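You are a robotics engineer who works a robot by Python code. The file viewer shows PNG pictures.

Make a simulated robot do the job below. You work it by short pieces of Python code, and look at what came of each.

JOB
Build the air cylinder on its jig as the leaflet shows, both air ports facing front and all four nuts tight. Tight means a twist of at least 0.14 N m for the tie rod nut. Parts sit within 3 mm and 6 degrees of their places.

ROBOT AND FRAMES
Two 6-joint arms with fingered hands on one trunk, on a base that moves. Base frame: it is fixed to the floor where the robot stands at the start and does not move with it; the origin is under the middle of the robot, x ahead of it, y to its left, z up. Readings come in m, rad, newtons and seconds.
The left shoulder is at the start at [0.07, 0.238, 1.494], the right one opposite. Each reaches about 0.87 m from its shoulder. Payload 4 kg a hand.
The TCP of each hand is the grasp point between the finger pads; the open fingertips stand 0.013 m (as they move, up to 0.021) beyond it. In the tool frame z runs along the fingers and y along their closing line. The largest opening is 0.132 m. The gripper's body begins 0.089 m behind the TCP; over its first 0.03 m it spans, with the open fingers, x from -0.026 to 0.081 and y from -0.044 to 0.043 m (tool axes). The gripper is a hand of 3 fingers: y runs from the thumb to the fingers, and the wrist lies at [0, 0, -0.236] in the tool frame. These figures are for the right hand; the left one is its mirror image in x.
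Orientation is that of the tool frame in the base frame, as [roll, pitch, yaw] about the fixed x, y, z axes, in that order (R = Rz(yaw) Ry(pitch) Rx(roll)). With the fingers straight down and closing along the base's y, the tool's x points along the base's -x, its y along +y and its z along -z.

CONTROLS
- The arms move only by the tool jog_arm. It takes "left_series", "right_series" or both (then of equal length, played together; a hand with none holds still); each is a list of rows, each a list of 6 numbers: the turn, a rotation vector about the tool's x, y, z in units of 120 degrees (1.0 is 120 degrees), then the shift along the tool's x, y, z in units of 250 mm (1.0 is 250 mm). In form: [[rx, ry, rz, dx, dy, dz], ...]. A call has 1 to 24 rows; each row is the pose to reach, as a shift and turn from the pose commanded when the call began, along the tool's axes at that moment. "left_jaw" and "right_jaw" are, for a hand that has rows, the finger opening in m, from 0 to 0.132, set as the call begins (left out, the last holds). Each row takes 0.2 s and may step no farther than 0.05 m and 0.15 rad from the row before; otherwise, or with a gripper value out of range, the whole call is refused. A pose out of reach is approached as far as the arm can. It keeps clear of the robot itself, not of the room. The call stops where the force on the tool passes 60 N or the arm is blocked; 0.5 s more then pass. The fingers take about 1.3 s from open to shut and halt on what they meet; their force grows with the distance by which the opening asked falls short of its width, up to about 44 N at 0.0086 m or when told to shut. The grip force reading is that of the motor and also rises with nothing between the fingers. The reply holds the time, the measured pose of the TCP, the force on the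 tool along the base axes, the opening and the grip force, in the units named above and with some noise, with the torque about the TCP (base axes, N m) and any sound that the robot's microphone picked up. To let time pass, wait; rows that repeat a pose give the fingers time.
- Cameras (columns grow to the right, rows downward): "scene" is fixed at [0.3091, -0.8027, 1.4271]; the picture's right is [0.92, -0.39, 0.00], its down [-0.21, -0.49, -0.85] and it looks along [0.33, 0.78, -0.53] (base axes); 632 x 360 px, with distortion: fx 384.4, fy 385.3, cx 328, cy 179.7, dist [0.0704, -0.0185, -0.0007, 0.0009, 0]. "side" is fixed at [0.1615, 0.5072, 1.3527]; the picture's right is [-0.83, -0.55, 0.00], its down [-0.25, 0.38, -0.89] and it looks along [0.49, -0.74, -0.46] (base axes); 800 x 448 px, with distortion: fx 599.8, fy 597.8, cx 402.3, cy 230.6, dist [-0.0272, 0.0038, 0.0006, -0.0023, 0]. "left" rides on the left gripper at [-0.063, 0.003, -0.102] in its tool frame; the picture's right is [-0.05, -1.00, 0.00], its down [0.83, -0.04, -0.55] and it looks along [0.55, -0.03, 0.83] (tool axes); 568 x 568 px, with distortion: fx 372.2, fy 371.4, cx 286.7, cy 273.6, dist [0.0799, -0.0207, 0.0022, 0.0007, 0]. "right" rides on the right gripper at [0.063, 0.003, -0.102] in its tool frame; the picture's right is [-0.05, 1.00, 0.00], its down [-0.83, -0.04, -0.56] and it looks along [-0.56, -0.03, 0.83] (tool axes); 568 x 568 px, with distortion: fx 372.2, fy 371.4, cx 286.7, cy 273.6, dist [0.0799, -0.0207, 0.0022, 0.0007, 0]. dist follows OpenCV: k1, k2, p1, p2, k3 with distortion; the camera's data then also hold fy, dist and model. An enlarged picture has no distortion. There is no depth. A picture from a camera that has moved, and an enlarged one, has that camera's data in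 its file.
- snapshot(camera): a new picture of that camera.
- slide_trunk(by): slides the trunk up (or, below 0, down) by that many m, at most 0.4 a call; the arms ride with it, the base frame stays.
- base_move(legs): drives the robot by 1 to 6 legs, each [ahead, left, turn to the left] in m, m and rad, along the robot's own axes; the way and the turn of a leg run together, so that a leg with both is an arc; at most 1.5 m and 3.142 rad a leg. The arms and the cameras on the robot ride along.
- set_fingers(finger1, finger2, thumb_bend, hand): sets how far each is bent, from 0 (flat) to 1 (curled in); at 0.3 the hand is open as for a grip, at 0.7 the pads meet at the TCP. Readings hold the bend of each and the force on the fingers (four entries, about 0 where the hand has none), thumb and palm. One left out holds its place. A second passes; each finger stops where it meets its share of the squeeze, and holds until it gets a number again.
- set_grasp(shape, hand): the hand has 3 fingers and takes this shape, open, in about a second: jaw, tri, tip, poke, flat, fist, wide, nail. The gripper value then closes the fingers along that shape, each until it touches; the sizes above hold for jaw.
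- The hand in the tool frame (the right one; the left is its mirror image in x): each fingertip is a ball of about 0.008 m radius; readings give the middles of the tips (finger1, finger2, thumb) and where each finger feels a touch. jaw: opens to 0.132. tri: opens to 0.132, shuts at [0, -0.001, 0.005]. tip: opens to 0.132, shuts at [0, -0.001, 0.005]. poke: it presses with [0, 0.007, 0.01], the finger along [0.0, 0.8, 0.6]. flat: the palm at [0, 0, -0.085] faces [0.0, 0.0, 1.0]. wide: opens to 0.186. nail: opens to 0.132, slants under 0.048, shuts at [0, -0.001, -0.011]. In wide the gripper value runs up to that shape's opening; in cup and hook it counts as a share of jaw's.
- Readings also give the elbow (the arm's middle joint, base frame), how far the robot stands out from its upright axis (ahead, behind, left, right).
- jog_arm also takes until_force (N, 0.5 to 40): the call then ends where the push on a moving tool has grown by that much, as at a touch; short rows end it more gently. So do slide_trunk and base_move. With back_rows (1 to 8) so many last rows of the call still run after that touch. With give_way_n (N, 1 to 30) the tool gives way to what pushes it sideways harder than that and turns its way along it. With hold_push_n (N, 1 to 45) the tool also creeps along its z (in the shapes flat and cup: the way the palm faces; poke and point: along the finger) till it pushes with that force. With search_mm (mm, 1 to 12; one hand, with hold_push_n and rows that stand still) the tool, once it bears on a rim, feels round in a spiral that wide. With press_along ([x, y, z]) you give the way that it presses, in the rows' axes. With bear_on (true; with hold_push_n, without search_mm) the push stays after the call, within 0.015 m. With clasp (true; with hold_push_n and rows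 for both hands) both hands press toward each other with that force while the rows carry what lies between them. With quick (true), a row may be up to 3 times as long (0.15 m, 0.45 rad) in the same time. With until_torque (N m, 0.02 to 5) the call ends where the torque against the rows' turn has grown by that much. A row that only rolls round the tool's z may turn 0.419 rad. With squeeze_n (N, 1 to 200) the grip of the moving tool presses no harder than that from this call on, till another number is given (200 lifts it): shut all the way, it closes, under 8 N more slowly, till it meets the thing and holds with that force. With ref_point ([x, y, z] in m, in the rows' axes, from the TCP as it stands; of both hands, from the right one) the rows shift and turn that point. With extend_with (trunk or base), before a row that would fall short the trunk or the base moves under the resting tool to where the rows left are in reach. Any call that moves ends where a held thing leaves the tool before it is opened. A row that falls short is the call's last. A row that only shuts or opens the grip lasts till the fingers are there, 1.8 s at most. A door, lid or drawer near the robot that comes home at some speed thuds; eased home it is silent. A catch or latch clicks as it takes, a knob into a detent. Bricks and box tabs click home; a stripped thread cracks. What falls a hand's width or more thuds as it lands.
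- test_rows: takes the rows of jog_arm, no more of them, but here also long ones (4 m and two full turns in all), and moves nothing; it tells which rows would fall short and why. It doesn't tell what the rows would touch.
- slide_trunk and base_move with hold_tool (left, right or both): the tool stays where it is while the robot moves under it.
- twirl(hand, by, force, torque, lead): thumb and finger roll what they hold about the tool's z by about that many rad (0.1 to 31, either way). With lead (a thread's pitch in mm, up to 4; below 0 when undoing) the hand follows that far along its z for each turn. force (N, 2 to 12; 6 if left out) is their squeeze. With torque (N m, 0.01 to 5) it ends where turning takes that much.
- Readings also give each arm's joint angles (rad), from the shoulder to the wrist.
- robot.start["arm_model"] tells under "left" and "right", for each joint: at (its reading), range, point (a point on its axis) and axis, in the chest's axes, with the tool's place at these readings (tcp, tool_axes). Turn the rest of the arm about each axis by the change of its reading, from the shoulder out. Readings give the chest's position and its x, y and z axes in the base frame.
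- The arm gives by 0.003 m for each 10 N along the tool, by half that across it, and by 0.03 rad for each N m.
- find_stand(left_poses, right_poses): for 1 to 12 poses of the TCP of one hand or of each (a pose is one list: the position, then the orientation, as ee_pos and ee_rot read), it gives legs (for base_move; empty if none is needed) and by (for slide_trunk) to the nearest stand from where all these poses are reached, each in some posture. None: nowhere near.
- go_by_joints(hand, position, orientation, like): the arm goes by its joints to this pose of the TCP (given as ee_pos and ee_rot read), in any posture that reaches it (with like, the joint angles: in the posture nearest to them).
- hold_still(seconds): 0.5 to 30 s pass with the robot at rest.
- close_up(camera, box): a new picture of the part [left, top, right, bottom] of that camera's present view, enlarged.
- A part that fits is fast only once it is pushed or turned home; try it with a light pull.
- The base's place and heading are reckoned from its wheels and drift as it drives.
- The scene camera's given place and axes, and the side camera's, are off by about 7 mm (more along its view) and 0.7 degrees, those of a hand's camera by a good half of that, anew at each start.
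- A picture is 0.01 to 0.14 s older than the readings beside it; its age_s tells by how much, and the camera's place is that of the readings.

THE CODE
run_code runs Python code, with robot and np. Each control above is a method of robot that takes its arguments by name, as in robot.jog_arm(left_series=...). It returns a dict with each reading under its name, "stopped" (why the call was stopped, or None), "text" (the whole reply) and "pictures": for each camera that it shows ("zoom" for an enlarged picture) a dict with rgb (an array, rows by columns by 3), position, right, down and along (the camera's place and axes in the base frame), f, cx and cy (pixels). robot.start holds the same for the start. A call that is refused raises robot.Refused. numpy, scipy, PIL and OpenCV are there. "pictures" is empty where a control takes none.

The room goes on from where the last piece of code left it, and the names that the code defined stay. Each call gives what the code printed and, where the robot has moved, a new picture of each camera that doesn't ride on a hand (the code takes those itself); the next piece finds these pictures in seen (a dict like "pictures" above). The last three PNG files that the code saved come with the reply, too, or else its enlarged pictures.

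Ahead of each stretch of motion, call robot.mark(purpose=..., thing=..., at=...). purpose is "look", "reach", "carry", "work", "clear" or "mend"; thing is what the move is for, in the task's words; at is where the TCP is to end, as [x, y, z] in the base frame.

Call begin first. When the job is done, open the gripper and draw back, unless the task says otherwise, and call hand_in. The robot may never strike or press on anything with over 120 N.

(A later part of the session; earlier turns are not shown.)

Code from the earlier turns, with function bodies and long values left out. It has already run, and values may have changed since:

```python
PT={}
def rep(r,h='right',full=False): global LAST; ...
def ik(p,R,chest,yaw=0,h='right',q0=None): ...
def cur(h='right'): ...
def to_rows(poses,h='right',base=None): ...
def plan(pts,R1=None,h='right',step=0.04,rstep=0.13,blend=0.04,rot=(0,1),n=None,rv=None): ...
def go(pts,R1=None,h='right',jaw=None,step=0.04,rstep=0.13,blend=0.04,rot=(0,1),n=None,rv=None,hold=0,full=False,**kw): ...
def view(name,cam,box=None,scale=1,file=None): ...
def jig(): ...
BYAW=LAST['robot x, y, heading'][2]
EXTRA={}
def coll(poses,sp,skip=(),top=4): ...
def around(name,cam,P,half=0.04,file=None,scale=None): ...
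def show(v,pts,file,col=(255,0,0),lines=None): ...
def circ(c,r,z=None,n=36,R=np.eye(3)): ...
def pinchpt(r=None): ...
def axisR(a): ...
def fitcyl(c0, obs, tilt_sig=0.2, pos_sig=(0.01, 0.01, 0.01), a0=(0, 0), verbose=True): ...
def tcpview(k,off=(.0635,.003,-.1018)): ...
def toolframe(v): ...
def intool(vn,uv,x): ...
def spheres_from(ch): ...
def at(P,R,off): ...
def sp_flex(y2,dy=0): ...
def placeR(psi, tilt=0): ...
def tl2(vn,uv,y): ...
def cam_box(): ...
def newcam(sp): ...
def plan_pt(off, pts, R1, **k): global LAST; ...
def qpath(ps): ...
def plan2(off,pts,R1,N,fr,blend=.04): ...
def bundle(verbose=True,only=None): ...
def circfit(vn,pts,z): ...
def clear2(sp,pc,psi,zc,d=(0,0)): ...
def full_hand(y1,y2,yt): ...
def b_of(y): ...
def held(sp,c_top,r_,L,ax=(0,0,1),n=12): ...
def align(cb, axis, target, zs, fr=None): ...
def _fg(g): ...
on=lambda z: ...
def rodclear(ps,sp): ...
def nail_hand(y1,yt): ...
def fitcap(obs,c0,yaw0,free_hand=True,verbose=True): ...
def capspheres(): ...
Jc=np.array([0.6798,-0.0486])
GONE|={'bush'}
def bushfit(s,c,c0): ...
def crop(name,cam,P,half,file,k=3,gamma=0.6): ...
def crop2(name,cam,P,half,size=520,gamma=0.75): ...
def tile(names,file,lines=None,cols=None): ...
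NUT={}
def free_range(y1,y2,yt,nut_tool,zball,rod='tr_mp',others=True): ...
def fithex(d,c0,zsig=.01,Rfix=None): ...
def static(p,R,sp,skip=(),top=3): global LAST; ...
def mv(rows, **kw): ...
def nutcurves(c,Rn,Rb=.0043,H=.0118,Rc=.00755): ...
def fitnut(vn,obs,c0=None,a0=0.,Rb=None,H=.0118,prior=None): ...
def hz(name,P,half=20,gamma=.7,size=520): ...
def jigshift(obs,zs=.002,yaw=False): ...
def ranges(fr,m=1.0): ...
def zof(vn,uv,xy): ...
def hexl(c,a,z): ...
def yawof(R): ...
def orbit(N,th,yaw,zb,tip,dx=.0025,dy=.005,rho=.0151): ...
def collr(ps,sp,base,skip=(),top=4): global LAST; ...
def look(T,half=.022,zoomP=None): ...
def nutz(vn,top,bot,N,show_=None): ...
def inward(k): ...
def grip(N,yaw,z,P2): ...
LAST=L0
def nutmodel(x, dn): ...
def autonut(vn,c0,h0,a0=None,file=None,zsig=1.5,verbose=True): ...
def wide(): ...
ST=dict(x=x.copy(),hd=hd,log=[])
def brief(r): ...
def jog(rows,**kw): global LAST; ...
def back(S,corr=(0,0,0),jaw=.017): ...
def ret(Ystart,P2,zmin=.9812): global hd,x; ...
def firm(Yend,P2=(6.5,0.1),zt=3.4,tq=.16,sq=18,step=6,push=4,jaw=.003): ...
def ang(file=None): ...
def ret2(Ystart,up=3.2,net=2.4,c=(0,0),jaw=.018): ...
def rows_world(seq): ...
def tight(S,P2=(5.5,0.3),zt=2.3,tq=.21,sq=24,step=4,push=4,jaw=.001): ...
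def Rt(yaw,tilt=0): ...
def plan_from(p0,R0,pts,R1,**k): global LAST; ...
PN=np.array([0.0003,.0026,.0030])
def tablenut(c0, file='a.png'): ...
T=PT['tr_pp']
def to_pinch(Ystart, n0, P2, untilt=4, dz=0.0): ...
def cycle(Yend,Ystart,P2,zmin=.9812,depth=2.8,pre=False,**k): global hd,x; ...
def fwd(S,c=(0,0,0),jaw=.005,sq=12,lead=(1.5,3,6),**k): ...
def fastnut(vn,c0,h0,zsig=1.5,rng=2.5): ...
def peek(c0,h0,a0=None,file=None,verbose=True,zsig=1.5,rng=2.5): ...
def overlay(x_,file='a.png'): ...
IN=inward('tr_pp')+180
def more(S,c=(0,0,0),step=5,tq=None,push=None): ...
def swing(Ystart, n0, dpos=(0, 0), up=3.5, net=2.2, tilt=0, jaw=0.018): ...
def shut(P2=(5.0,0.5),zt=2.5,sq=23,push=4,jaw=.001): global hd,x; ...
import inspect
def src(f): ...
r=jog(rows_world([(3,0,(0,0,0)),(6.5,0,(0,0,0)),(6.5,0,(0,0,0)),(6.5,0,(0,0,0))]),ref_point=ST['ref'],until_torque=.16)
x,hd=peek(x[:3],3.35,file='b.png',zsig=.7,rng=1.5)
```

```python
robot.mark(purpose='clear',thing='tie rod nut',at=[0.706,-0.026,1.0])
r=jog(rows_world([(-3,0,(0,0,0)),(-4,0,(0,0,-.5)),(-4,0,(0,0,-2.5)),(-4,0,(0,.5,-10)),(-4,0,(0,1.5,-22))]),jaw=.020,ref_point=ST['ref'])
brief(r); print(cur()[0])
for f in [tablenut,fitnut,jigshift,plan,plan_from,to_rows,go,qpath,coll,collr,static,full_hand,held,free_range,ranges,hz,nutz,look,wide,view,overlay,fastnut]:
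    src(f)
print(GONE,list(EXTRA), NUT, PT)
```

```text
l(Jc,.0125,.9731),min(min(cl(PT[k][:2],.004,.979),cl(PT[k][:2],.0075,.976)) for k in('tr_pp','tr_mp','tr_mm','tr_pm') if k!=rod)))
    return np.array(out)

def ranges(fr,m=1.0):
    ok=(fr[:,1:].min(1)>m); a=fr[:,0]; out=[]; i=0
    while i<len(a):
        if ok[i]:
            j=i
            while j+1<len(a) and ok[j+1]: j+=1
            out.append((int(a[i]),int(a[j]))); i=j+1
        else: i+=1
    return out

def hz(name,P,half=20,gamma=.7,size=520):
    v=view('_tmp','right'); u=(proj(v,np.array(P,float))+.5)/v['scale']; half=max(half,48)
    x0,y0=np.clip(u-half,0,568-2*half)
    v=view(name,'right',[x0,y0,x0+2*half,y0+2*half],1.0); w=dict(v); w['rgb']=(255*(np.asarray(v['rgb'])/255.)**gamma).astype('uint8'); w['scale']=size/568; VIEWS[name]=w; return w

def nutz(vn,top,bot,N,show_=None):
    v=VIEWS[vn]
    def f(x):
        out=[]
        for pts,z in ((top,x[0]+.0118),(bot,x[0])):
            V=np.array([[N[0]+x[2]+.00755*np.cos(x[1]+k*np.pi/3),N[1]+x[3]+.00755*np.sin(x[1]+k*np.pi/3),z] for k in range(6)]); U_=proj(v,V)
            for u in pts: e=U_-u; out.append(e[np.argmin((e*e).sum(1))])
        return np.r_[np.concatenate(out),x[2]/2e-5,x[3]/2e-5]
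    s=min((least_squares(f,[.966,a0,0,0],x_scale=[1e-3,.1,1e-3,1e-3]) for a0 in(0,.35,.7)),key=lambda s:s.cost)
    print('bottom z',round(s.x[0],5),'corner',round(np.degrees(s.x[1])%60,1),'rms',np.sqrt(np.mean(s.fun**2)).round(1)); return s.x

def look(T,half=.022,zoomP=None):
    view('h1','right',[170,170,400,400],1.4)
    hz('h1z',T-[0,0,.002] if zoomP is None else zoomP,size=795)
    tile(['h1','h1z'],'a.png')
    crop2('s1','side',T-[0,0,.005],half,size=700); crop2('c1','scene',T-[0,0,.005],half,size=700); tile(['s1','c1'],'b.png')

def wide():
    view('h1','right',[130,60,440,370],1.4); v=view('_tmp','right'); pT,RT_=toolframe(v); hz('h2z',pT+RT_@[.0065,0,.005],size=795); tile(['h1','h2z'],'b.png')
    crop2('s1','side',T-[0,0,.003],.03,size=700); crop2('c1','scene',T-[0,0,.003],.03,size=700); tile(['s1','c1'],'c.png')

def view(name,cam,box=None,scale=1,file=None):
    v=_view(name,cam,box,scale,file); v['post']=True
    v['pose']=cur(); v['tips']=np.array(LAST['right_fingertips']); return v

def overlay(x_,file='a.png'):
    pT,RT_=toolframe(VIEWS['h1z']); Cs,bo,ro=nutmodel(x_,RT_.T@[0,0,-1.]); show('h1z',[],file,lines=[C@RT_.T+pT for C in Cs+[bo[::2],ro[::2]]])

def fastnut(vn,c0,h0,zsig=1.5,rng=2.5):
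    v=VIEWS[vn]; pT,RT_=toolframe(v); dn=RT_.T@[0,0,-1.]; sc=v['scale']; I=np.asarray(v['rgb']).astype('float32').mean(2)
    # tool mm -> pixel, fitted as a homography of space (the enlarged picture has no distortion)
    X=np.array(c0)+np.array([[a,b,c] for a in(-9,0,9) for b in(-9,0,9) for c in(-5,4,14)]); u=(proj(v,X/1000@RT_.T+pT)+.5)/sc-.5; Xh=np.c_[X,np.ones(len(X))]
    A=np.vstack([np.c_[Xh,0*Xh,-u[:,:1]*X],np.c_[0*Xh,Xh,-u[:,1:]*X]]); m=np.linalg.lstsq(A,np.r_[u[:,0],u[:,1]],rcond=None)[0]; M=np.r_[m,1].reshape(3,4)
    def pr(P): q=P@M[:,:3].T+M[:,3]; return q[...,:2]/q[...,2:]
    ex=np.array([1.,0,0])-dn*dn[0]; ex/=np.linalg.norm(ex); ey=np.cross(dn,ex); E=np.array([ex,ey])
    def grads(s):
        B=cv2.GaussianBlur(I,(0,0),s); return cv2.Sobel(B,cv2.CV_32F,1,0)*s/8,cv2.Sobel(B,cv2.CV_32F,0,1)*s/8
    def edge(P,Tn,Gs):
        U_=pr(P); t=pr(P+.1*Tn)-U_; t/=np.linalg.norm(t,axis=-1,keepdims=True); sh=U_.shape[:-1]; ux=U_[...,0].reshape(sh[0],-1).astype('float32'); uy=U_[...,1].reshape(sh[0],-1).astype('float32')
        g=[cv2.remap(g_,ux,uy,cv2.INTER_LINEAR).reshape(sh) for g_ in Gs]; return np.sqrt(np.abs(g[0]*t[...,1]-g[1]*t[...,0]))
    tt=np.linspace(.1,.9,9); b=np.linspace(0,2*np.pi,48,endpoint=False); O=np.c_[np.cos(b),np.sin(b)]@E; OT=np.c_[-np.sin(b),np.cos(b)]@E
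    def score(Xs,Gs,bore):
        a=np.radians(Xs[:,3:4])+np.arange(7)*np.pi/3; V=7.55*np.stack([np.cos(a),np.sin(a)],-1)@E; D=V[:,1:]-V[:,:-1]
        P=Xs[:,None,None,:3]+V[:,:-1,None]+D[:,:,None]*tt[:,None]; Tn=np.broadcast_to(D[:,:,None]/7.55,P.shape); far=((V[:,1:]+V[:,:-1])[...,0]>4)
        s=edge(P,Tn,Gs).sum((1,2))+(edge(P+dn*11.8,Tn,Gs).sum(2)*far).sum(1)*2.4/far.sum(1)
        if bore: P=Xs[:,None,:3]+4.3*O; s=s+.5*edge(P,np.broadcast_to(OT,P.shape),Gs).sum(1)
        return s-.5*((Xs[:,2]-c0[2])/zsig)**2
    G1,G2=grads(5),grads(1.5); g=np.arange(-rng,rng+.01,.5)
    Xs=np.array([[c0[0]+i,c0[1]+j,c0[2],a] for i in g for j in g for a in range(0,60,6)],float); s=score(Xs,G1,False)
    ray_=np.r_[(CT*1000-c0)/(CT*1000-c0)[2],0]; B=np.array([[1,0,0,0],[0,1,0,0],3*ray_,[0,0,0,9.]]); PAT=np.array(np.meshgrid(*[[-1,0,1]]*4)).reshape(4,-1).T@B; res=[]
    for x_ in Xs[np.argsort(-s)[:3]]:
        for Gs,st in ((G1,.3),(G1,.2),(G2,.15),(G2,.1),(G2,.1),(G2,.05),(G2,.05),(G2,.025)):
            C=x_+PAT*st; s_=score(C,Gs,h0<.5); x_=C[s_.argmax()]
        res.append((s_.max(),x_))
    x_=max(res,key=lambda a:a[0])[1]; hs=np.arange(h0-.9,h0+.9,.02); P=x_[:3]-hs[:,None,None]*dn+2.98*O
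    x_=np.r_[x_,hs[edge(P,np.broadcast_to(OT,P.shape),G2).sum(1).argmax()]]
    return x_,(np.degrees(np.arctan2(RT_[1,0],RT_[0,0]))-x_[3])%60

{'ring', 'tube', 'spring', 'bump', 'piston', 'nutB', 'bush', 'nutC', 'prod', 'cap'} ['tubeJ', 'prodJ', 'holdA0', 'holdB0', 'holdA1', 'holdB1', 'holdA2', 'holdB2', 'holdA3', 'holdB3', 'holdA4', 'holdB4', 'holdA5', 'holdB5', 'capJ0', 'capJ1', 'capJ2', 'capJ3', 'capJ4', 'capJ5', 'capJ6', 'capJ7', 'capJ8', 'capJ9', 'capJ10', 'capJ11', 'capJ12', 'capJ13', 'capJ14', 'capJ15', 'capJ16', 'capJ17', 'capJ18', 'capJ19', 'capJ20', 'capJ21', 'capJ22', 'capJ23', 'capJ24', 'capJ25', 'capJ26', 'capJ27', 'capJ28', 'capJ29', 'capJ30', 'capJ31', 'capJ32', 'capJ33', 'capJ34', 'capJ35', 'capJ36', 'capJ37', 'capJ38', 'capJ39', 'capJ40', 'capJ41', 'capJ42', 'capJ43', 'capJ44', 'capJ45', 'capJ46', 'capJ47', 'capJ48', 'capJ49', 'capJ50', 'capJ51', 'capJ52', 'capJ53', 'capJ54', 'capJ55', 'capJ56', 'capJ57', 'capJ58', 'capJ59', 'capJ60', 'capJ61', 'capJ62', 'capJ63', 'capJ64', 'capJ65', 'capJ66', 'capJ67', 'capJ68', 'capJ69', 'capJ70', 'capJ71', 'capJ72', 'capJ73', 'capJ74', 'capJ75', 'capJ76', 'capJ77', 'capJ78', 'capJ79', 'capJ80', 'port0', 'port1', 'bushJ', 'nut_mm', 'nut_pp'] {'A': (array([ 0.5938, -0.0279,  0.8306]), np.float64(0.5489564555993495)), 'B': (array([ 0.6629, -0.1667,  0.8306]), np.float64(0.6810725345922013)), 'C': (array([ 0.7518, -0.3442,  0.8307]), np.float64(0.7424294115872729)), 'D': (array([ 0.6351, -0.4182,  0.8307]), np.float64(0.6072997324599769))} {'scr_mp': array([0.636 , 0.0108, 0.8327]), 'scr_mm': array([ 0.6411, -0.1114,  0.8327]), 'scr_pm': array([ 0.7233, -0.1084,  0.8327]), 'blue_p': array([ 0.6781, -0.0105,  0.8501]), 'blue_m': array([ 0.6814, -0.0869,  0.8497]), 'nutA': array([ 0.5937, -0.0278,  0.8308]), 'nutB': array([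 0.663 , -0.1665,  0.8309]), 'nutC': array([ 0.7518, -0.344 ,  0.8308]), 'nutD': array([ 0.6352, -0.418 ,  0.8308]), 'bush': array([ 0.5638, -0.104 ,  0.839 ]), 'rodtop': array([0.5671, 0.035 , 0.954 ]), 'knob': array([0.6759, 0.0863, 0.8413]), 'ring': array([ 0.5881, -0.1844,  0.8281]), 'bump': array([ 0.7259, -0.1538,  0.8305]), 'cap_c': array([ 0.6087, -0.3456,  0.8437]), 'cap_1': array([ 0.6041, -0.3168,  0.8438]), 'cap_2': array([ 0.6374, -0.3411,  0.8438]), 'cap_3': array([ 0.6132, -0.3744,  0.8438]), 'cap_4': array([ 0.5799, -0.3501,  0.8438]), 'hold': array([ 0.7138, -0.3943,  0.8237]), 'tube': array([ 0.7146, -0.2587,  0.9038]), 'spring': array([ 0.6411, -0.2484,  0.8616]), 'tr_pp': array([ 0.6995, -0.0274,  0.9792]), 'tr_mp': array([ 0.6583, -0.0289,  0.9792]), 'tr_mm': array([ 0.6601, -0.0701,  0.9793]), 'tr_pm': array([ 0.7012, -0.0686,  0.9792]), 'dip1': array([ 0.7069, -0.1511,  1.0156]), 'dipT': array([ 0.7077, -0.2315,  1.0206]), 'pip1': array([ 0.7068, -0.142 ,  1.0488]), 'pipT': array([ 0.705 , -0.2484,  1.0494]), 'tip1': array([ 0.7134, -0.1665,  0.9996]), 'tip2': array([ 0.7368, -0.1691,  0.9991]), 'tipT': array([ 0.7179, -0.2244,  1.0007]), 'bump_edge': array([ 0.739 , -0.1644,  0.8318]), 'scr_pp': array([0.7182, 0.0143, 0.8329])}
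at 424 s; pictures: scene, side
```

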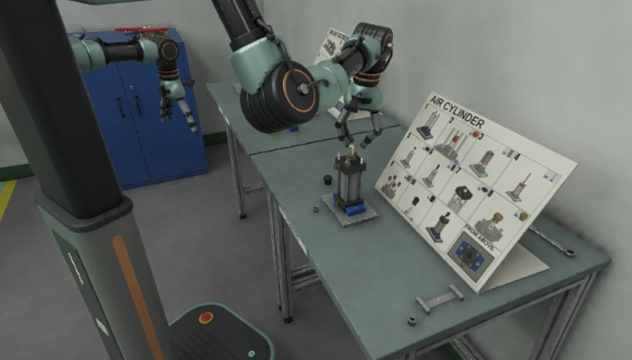

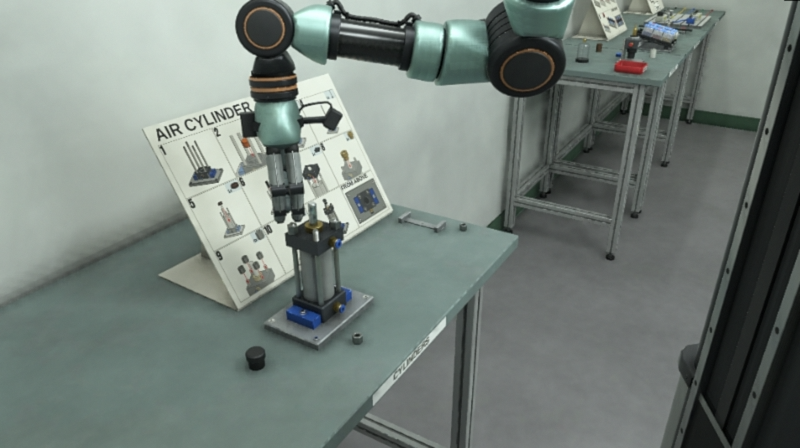

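```python
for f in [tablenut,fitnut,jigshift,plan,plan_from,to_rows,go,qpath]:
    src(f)
p,R=cur(); print(p,np.degrees(yawof(R)))
c0=R.T@(T-[0,0,.0034]-p)*1000; print(c0)
x,hd=peek(c0+[1,1,0],3.35,file='b.png',zsig=1.5,rng=3)
```

```text
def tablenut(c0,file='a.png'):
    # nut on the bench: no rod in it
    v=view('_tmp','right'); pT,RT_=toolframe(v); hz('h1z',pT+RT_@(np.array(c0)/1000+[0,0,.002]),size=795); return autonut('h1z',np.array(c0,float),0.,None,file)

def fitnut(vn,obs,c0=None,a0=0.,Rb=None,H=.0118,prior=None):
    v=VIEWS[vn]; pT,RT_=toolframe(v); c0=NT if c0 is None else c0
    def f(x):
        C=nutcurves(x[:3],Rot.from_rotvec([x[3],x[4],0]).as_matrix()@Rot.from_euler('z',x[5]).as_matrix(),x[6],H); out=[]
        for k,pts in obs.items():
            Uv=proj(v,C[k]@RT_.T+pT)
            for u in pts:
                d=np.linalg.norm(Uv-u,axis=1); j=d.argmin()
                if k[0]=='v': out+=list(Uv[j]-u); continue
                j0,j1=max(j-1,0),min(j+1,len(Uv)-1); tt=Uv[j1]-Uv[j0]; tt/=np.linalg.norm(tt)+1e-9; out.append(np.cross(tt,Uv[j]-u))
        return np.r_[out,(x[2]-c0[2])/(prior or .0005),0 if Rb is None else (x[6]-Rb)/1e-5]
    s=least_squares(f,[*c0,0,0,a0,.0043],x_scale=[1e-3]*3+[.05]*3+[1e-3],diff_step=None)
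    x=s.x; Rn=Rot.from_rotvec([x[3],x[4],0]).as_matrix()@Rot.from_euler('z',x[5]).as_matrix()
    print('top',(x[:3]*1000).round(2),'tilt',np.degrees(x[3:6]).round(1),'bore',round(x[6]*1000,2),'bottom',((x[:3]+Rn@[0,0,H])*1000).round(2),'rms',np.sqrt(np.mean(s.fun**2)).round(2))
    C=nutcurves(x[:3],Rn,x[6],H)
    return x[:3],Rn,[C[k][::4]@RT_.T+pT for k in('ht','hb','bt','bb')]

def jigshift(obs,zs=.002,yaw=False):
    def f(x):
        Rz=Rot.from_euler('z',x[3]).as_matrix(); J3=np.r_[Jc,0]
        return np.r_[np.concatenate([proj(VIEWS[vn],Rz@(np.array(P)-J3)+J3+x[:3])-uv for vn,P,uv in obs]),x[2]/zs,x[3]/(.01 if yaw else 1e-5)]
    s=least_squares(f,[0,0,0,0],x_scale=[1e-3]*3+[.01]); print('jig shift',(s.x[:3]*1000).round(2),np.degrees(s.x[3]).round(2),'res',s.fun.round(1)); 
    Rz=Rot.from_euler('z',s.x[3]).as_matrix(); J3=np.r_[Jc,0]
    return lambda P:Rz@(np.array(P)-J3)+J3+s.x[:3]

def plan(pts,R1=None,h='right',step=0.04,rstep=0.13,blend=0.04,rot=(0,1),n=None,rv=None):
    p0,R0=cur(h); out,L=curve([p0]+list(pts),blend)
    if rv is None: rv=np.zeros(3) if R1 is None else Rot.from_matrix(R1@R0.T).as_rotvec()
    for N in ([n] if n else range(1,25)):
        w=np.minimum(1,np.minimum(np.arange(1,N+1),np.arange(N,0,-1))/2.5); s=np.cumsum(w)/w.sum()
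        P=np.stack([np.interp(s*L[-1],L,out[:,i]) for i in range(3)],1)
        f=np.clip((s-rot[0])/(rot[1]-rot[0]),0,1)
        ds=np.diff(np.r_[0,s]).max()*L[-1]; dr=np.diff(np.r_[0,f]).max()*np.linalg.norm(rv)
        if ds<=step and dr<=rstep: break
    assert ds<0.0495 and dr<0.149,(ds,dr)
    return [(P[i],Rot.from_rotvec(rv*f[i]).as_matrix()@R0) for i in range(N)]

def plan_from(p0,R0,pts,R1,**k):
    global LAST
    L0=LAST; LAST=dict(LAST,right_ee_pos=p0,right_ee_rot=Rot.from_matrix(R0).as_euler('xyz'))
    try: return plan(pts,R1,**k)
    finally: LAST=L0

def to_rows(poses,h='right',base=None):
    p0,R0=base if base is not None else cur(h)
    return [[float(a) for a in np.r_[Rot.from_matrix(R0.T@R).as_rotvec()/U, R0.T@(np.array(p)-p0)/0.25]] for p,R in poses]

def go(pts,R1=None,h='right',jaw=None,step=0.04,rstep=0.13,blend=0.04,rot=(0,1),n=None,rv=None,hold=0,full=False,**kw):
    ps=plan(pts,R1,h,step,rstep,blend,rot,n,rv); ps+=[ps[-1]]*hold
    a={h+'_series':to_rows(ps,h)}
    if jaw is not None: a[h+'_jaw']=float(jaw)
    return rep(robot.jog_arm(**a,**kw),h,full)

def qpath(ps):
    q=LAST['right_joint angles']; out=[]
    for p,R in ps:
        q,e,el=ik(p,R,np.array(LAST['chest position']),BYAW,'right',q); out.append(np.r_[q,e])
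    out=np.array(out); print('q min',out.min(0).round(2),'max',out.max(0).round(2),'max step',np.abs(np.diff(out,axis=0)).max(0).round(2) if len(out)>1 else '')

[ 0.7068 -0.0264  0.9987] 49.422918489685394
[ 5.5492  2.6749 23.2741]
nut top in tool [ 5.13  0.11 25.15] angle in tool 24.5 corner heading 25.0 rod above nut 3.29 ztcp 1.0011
at 424 s; pictures: b.png
```

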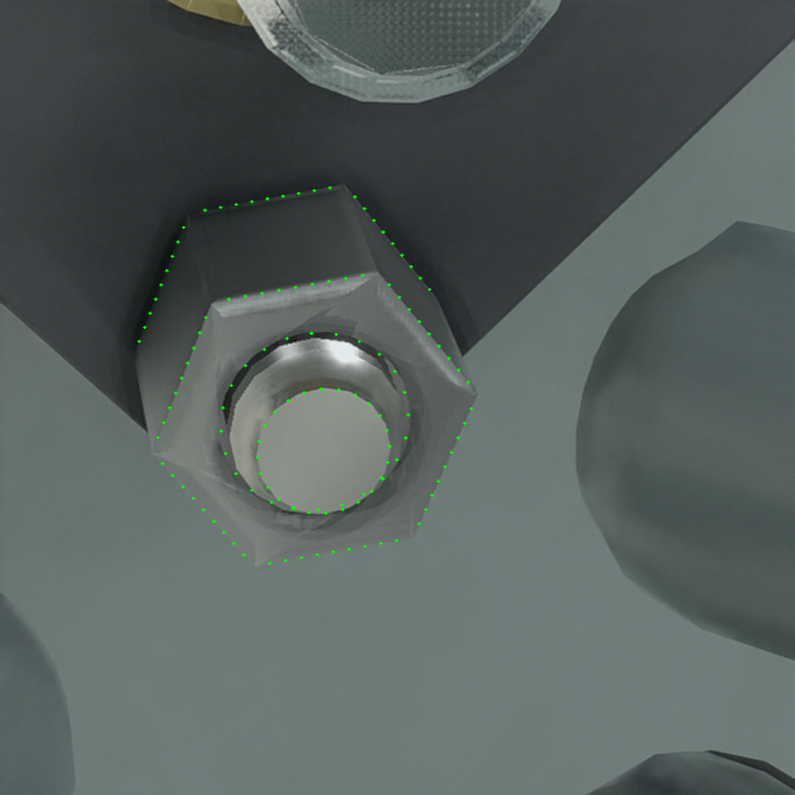

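```python
print(PN)
N0=NUT['D'][0]; Rg=Rt(-25,-4); pg=at(N0,Rg,PN); print(pg)
p,R=cur()
ps=plan([p+[0,0,.04],[0.70,-0.12,1.045],[pg[0]+.005,pg[1]+.04,.93],pg+[0,0,.05],pg+[0,0,.016]],Rg,blend=.04,rot=(.08,.85),step=.045)
print(len(ps)); tips=np.array(LAST['right_fingertips']); print(tips)
sp=full_hand(tips[0,1],tips[1,1],tips[2,1])
coll(ps,sp,top=6); qpath(ps)
static(pg,Rg,sp,skip=('nutD',),top=5)
```

```text
[0.0003 0.0026 0.003 ]
[ 0.6342 -0.4209  0.8335]
15
[[ 0.0117  0.0186  0.005 ]
 [-0.0123  0.0169  0.0045]
 [ 0.0001 -0.0183  0.0039]]
clearance [('nutD', (5.8, 'f1', 14)), ('prodJ', (8.2, 'f1', 0)), ('tr_pp', (11.6, 'f1', 0)), ('nut_pp', (14.4, 'f1', 0)), ('bushJ', (19.2, 'f1', 0)), ('holdA', (20.3, 'f2', 14))]
q min [-1.15  0.5   0.    1.02  0.61 -1.78 -1.74  0.  ] max [-0.06  1.57  0.    1.98  1.85 -0.38 -0.91  0.02] max step [0.28 0.34 0.   0.17 0.18 0.39 0.19 0.01]
clearance [('holdA', (11.5, 'f2', 0)), ('holdB', (89.3, 'f2', 0)), ('leaflet', (134.7, 'f2', 0)), ('plate', (264.6, 'f1', 0)), ('blue', (285.1, 'f1', 0))]
at 424 s; pictures: none, as the robot has not moved
```

```python
print(robot.test_rows(right_series=to_rows(ps))['text'])
q=LAST['right_joint angles']
for p_,R_ in ps:
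    q,e,el=ik(p_,R_,np.array(LAST['chest position']),BYAW,'right',q); print(p_.round(3),round(np.degrees(yawof(R_))),np.round(q,2),np.round(e,4))
print([j['range'] for j in robot.start['arm_model']['right']['joints']] if 'joints' in robot.start['arm_model']['right'] else robot.start['arm_model']['right'])
```

```text
right hand would fall short: row 5, 6, 7, 8, 9, 10, 11, 12, 13, 14, 15 (row 5: the arm can't take that pose from this posture; short by 0.005 m and 0.017 rad; another posture of the arm reaches the last pose; with extend_with the robot looks for a place from which the rows are in reach)
right fingertips at the last pose, as now bent (base frame): [[0.631, -0.398, 0.848], [0.652, -0.41, 0.848], [0.627, -0.437, 0.846]]
[ 0.707 -0.028  1.014] 49 [-0.06  0.5   0.    1.86  0.61 -1.78 -1.74] 0.0
[ 0.705 -0.045  1.036] 48 [-0.1   0.62  0.    1.93  0.73 -1.77 -1.66] 0.0
[ 0.703 -0.082  1.042] 41 [-0.22  0.84  0.    1.97  0.91 -1.61 -1.46] 0.0
[ 0.699 -0.119  1.04 ] 34 [-0.39  1.1   0.    1.98  1.08 -1.36 -1.28] 0.0
[ 0.692 -0.154  1.03 ] 27 [-0.67  1.43  0.    1.97  1.25 -0.97 -1.09] 0.0
[ 0.684 -0.188  1.015] 20 [-0.84  1.57  0.    1.91  1.33 -0.76 -0.98] 0.0103
[ 0.676 -0.221  1.   ] 12 [-0.93  1.57  0.    1.83  1.36 -0.66 -0.93] 0.0191
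[ 0.669 -0.255  0.986] 5 [-1.02  1.57  0.    1.75  1.42 -0.56 -0.91] 0.024
[ 0.661 -0.289  0.971] -2 [-1.11  1.57  0.    1.67  1.53 -0.45 -0.93] 0.0246
[ 0.653 -0.322  0.956] -9 [-1.15  1.52  0.    1.59  1.66 -0.4  -1.  ] 0.0211
[ 0.645 -0.356  0.941] -16 [-1.15  1.44  0.    1.5   1.77 -0.39 -1.08] 0.0149
[ 0.639 -0.386  0.921] -24 [-1.15  1.37  0.    1.43  1.85 -0.38 -1.12] 0.0015
[ 0.635 -0.411  0.893] -25 [-0.91  1.14  0.    1.26  1.69 -0.56 -1.22] 0.0
[ 0.634 -0.42   0.864] -25 [-0.74  1.    0.    1.1   1.59 -0.66 -1.34] 0.0
[ 0.634 -0.421  0.849] -25 [-0.65  0.94  0.    1.02  1.55 -0.69 -1.39] 0.0
{'at': [-0.15149, 0.08901, 0.0, 1.97536, 0.09076, -1.82108, -1.53467], 'range': [[-1.15192, 2.96706], [-0.40143, 2.56563], [0.0, 0.0], [0.03491, 2.51327], [-2.86234, 2.86234], [-2.00713, 2.00713], [-3.00197, 3.00197]], 'point': [[0.0664, -0.1674, 0.0007], [0.0664, -0.2372, 0.0007], [0.0522, -0.2458, -0.094], [0.0486, -0.2658, -0.3195], [0.1538, -0.2647, -0.323], [0.3613, -0.2572, -0.2691], [0.3615, -0.2572, -0.3241]], 'axis': [[0.0, -1.0, 0.0003], [-0.9889, 0.0, 0.1486], [0.0, 0.0, 0.0], [0.0132, -0.996, 0.0883], [0.9673, 0.0351, 0.2512], [0.0361, -0.9993, 0.0006], [0.0037, -0.0005, -1.0]], 'slides': [False, False, False, False, False, False, False], 'tcp': [0.3622, -0.2573, -0.5054], 'tool_axes': [[-1.0, 0.0001, -0.0037], [0.0001, 1.0, -0.0005], [0.0037, -0.0005, -1.0]]}
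at 424 s; pictures: scene, side
```

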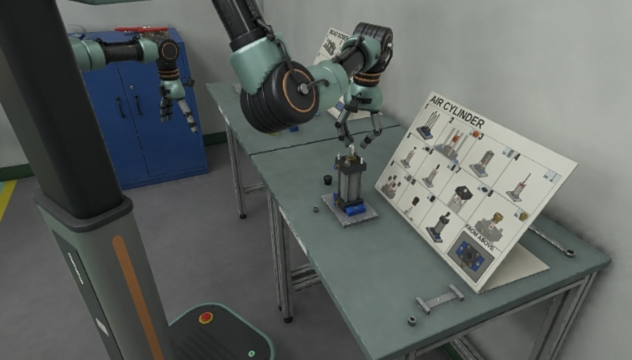

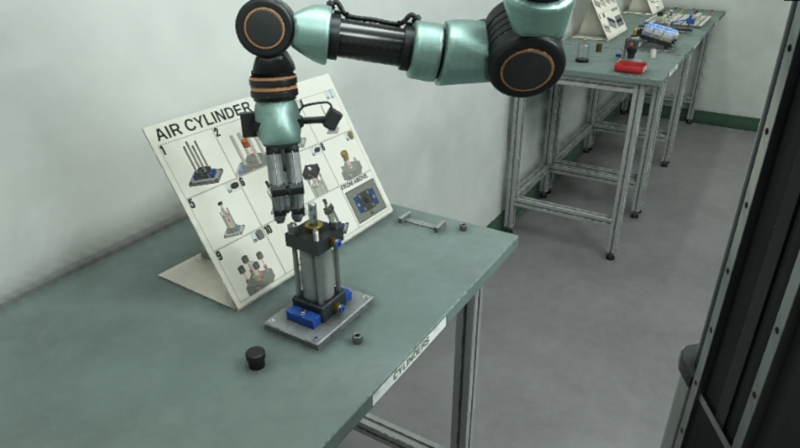

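```python
ps=plan([p+[0,0,.038],[0.708,-0.105,1.035],[0.69,-0.19,.94],[pg[0]+.005,pg[1]+.05,.89],pg+[0,0,.04],pg+[0,0,.016]],Rg,blend=.04,rot=(.08,.85),step=.045)
print(len(ps)); coll(ps,sp,top=6); qpath(ps)
print(robot.test_rows(right_series=to_rows(ps))['text'])
```

```text
15
clearance [('nutD', (5.8, 'f1', 14)), ('prodJ', (8.2, 'f1', 0)), ('tr_pp', (11.5, 'f1', 0)), ('nut_pp', (14.3, 'f1', 0)), ('bushJ', (19.1, 'f1', 0)), ('holdA', (20.3, 'f2', 14))]
q min [-0.88  0.5   0.    1.02  0.61 -1.78 -1.74  0.  ] max [-0.06  1.16  0.    1.93  1.58 -0.59 -0.95  0.  ] max step [0.12 0.19 0.   0.16 0.16 0.18 0.18 0.  ]
every row is in reach
right fingertips at the last pose, as now bent (base frame): [[0.631, -0.398, 0.848], [0.652, -0.41, 0.848], [0.627, -0.437, 0.846]]
at 424 s; pictures: scene, side
```

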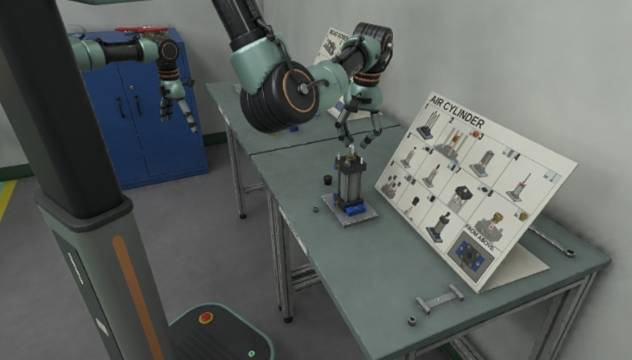

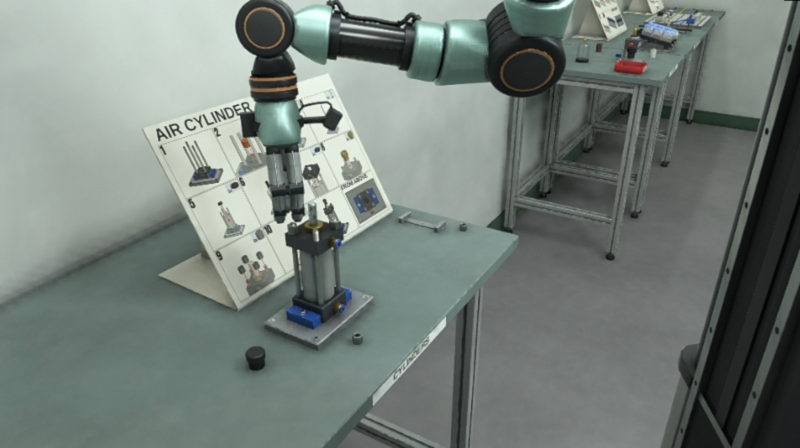

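```python
robot.mark(purpose='reach',thing='tie rod nut',at=[float(v) for v in pg])
rep(robot.jog_arm(right_series=to_rows(ps),right_jaw=.020))
p,R=cur(); c0=R.T@(N0-p)*1000; print(c0)
out=tablenut(c0); print(out)
```

```text
stop: None | t 427.9 pos [0.6335, -0.4216, 0.8506] rot [3.071, 0.0, 2.707] F [-0.6, 0.4, -0.1] T [0.0, -0.01, 0.0] open 0.0208 gf 0.1
   bend [0.64, 0.64, 0.64] ff [0.0, 0.0, 0.0, 0.1, 0.1, 0.1] tips [[0.0128, 0.0176, 0.0054], [-0.0115, 0.0182, 0.0056], [-0.0002, -0.0192, 0.004]] q [-0.681, 0.956, 0.0, 1.044, 1.571, -0.677, -1.389]
    right joints allow a turn about the tool's z of : [4.363, -1.571]
[-0.0539  2.3289 20.1303]
nut top in tool [ 1.18  2.22 19.1 ] angle in tool 0.4 corner heading 34.5 rod above nut 2.73
(array([ 1.1839,  2.2177, 19.0996,  0.4168,  2.73  ]), np.float64(34.51014950349878))
at 428 s; pictures: scene, side, a.png
```

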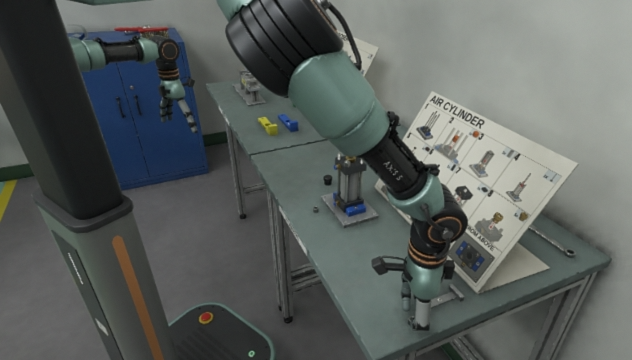

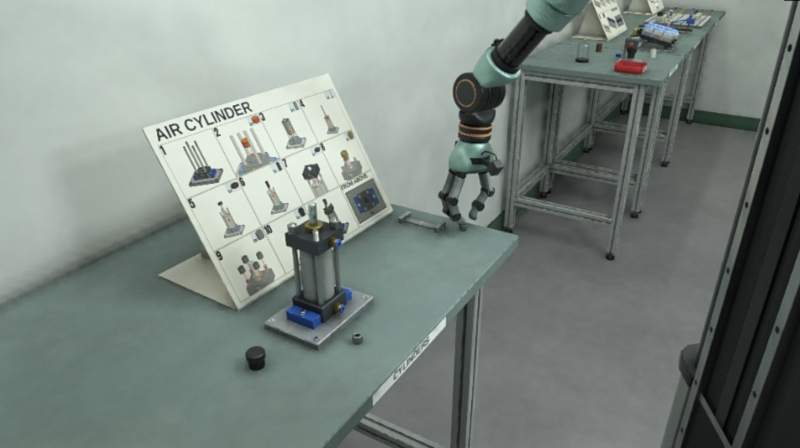

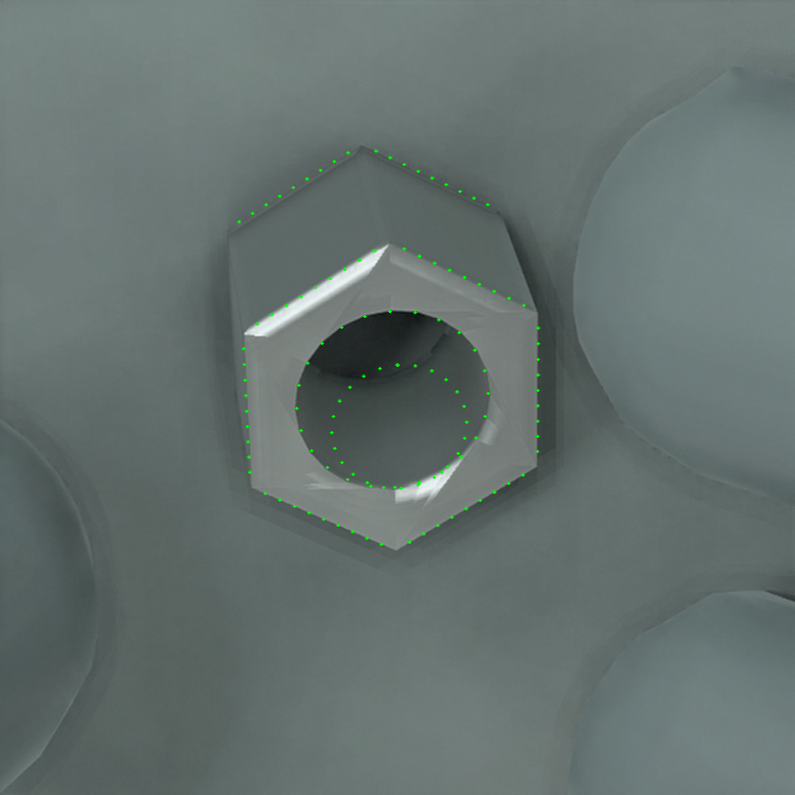

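```python
xn=out[0]; d=xn[:3]-PN*1000; dn=cur()[1].T@[0,0,-1.]; print(d,dn)
lat=d-dn*d[2]/dn[2]
rows=[(0,0,0,*(lat+dn*h_)) for h_ in (4,9,13,d[2]/dn[2])]
r=jog(rows,until_force=2.5); ST['ref']=[0,0,0]; brief(r); print(r['right_ee_pos'])
if not r['stopped'] or np.linalg.norm(r['right_force'])<6:
    r=jog([(0,0,0,0,0,0)]*2,jaw=0,squeeze_n=8,hold_push_n=2); brief(r); print(r['right_ee_pos'],r['right_finger forces'],r['right_fingertips'],r.get('right_touch'))
out=tablenut([-.5,4,3.5]); 
```

```text
[ 0.8839 -0.3823 16.0996] [-0.     -0.0705  0.9975]
  t 429.4 yaw -24.9 F [1.4 0.4 1.8] Tnut 0.05 ff [0.0, 0.1, 2.3] tips y [17.6, 18.2, -17.5] stop  
[0.6338, -0.4211, 0.8361]
  t 430.9 yaw -24.9 F [0.  0.5 0.3] Tnut 0.02 ff [2.6, 3.1, 3.3] tips y [8.8, 6.9, -9.4] stop  
[0.6339, -0.4204, 0.8355] [2.6, 3.1, 0.0, 0.0, 3.3, 0.0] [[0.0119, 0.0088, 0.0044], [-0.0118, 0.0069, 0.0051], [0.0002, -0.0094, 0.0027]] [[0.0068, 0.0062, 0.0046], [-0.0067, 0.0046, 0.0041], [0.0001, -0.0023, 0.0038]]
nut top in tool [1.15 3.12 2.82] angle in tool 0.9 corner heading 34.2 rod above nut 3.21
at 431 s; pictures: scene, side, a.png
```

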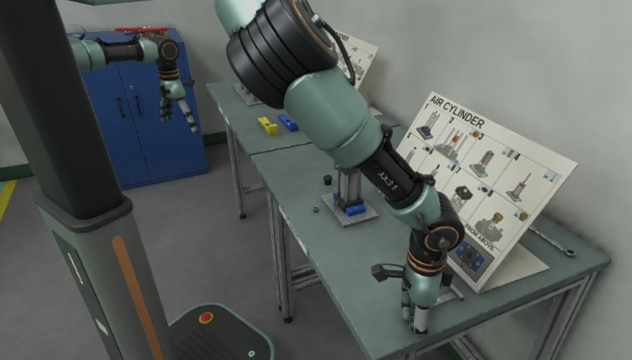

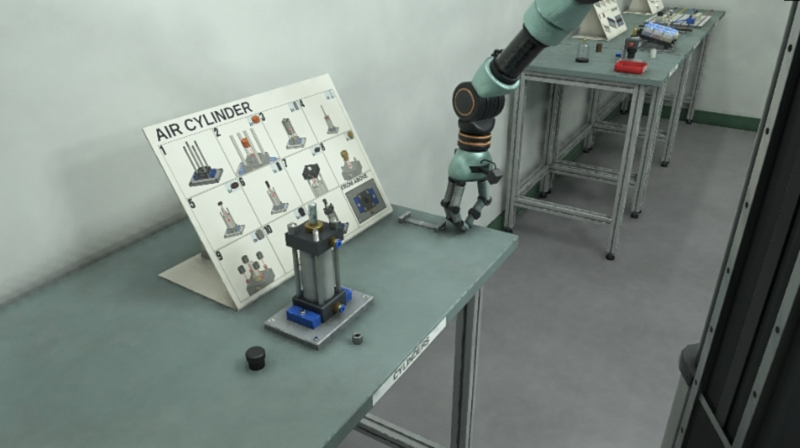

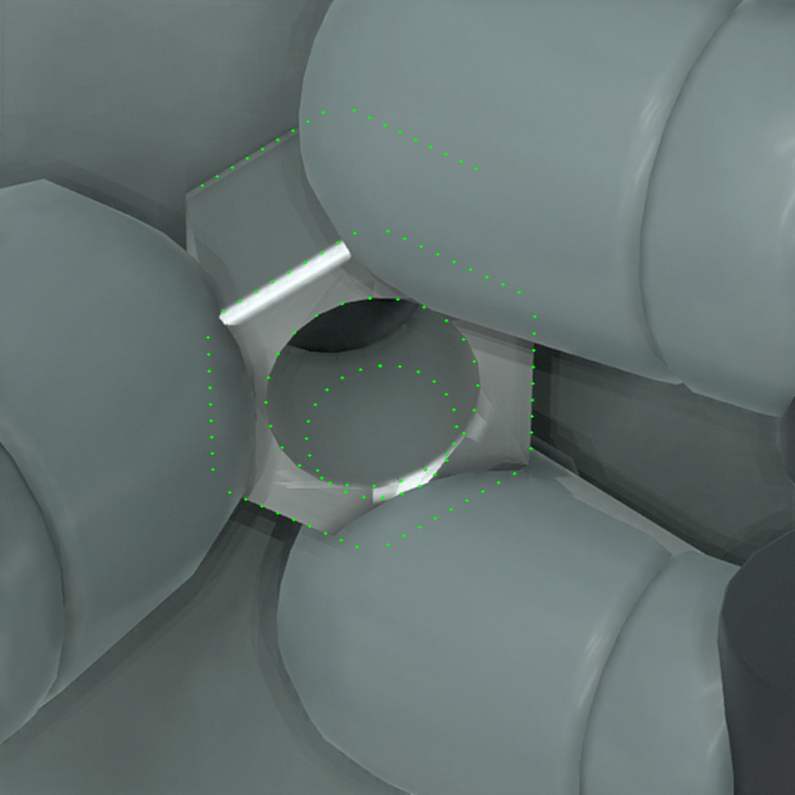

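```python
GONE.add('nutD')
T=PT['tr_pm'].copy(); IN=np.degrees(np.arctan2(*(Jc-T[:2])[::-1])); print(IN)
n0=np.array([.4,3.4,3.6]); R1=Rt(-58,-4); p1=at(T+[0,0,.005+.0118],R1,n0/1000); p,R=cur()
ps=plan([p+[0,0,.035],[0.69,-0.22,.93],[p1[0]+.002,p1[1]-.045,1.012],p1+[0,0,.012],p1],R1,blend=.03,rot=(.08,.85),step=.04)
ps=[(p+[0,0,.003],R)]+ps
tips=np.array(LAST['right_fingertips']); sp=held(full_hand(tips[0,1],tips[1,1],tips[2,1]),n0/1000,.0075,.0118)
print(len(ps),p1); coll(ps[1:],sp,top=6); qpath(ps)
print(robot.test_rows(right_series=to_rows(ps))['text'])
```

```text
136.85522361989982
14 [ 0.6983 -0.0709  0.9993]
clearance [('prodJ', (3.2, 'f1', 12)), ('tr_pm', (4.7, 'held', 12)), ('bushJ', (13.6, 'f1', 12)), ('holdA', (15.6, 'f2', 0)), ('capJ', (19.7, 'held', 12)), ('nut_mm', (23.7, 'f1', 12))]
q min [-0.83  0.64  0.    0.96  0.6  -1.56 -1.43  0.  ] max [-0.26  1.13  0.    2.    1.56 -0.62  0.3   0.  ] max step [0.13 0.17 0.   0.17 0.13 0.17 0.28 0.  ]
every row is in reach
right fingertips at the last pose, as now bent (base frame): [[0.7, -0.055, 0.993], [0.711, -0.076, 0.993], [0.691, -0.075, 0.994]]
at 431 s; pictures: scene, side
```

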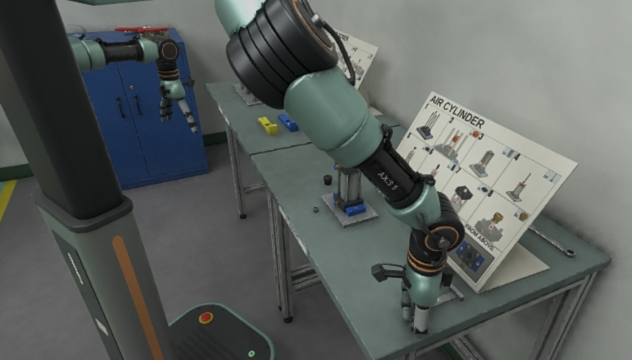

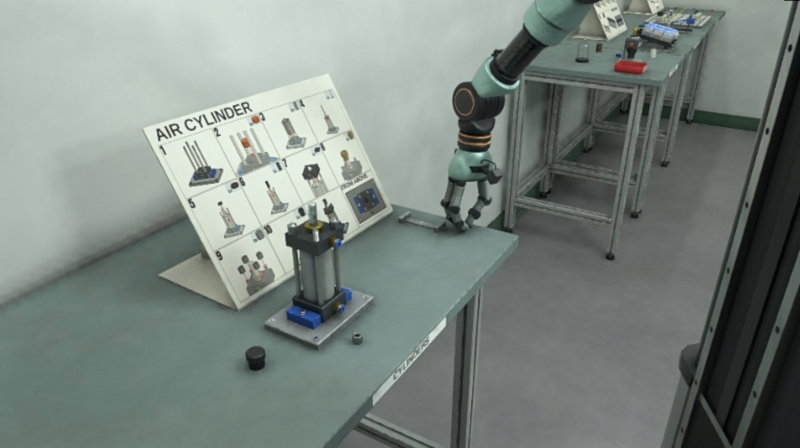

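```python
R1=Rt(-60,-4); p1=at(T+[0,0,.005+.0118],R1,n0/1000)
ps=plan([p+[0,0,.035],[0.69,-0.22,.93],[p1[0]+.006,p1[1]-.045,1.012],p1+[.002,-.002,.012],p1],R1,blend=.03,rot=(.08,.85),step=.036)
ps=[(p+[0,0,.003],R)]+ps; coll(ps[1:],sp,top=4)
robot.mark(purpose='carry',thing='tie rod nut',at=[float(v) for v in p1-[0,0,.016]])
rep(robot.jog_arm(right_series=to_rows(ps)))
out=tablenut(n0,'c.png'); look(T)
```

```text
clearance [('prodJ', (3.2, 'f1', 13)), ('tr_pm', (4.7, 'held', 13)), ('bushJ', (13.5, 'f1', 13)), ('holdA', (15.4, 'f2', 0))]
stop: None | t 434.4 pos [0.6989, -0.0698, 0.9987] rot [3.069, 0.004, 2.097] F [0.1, 0.0, 0.2] T [-0.03, 0.01, -0.01] open 0.0027 gf 7.6
   bend [0.7, 0.71, 0.69] ff [4.2, 4.1, 0.0, 0.1, 5.8, 0.0] tips [[0.0121, 0.0083, 0.0053], [-0.0118, 0.0069, 0.0051], [0.0002, -0.0094, 0.0027]] q [-0.274, 0.648, 0.0, 1.984, 0.6, -1.562, 0.251]
    right_touch : [[0.0075, 0.0064, 0.0044], [-0.0071, 0.0044, 0.0044], [0.0003, -0.0018, 0.0039]]
    right joints allow a turn about the tool's z of : [2.618, -3.142]
nut top in tool [0.92 3.82 3.37] angle in tool 59.9 corner heading 0.2 rod above nut 3.21
at 434 s; pictures: scene, side, c.png, a.png, b.png
```

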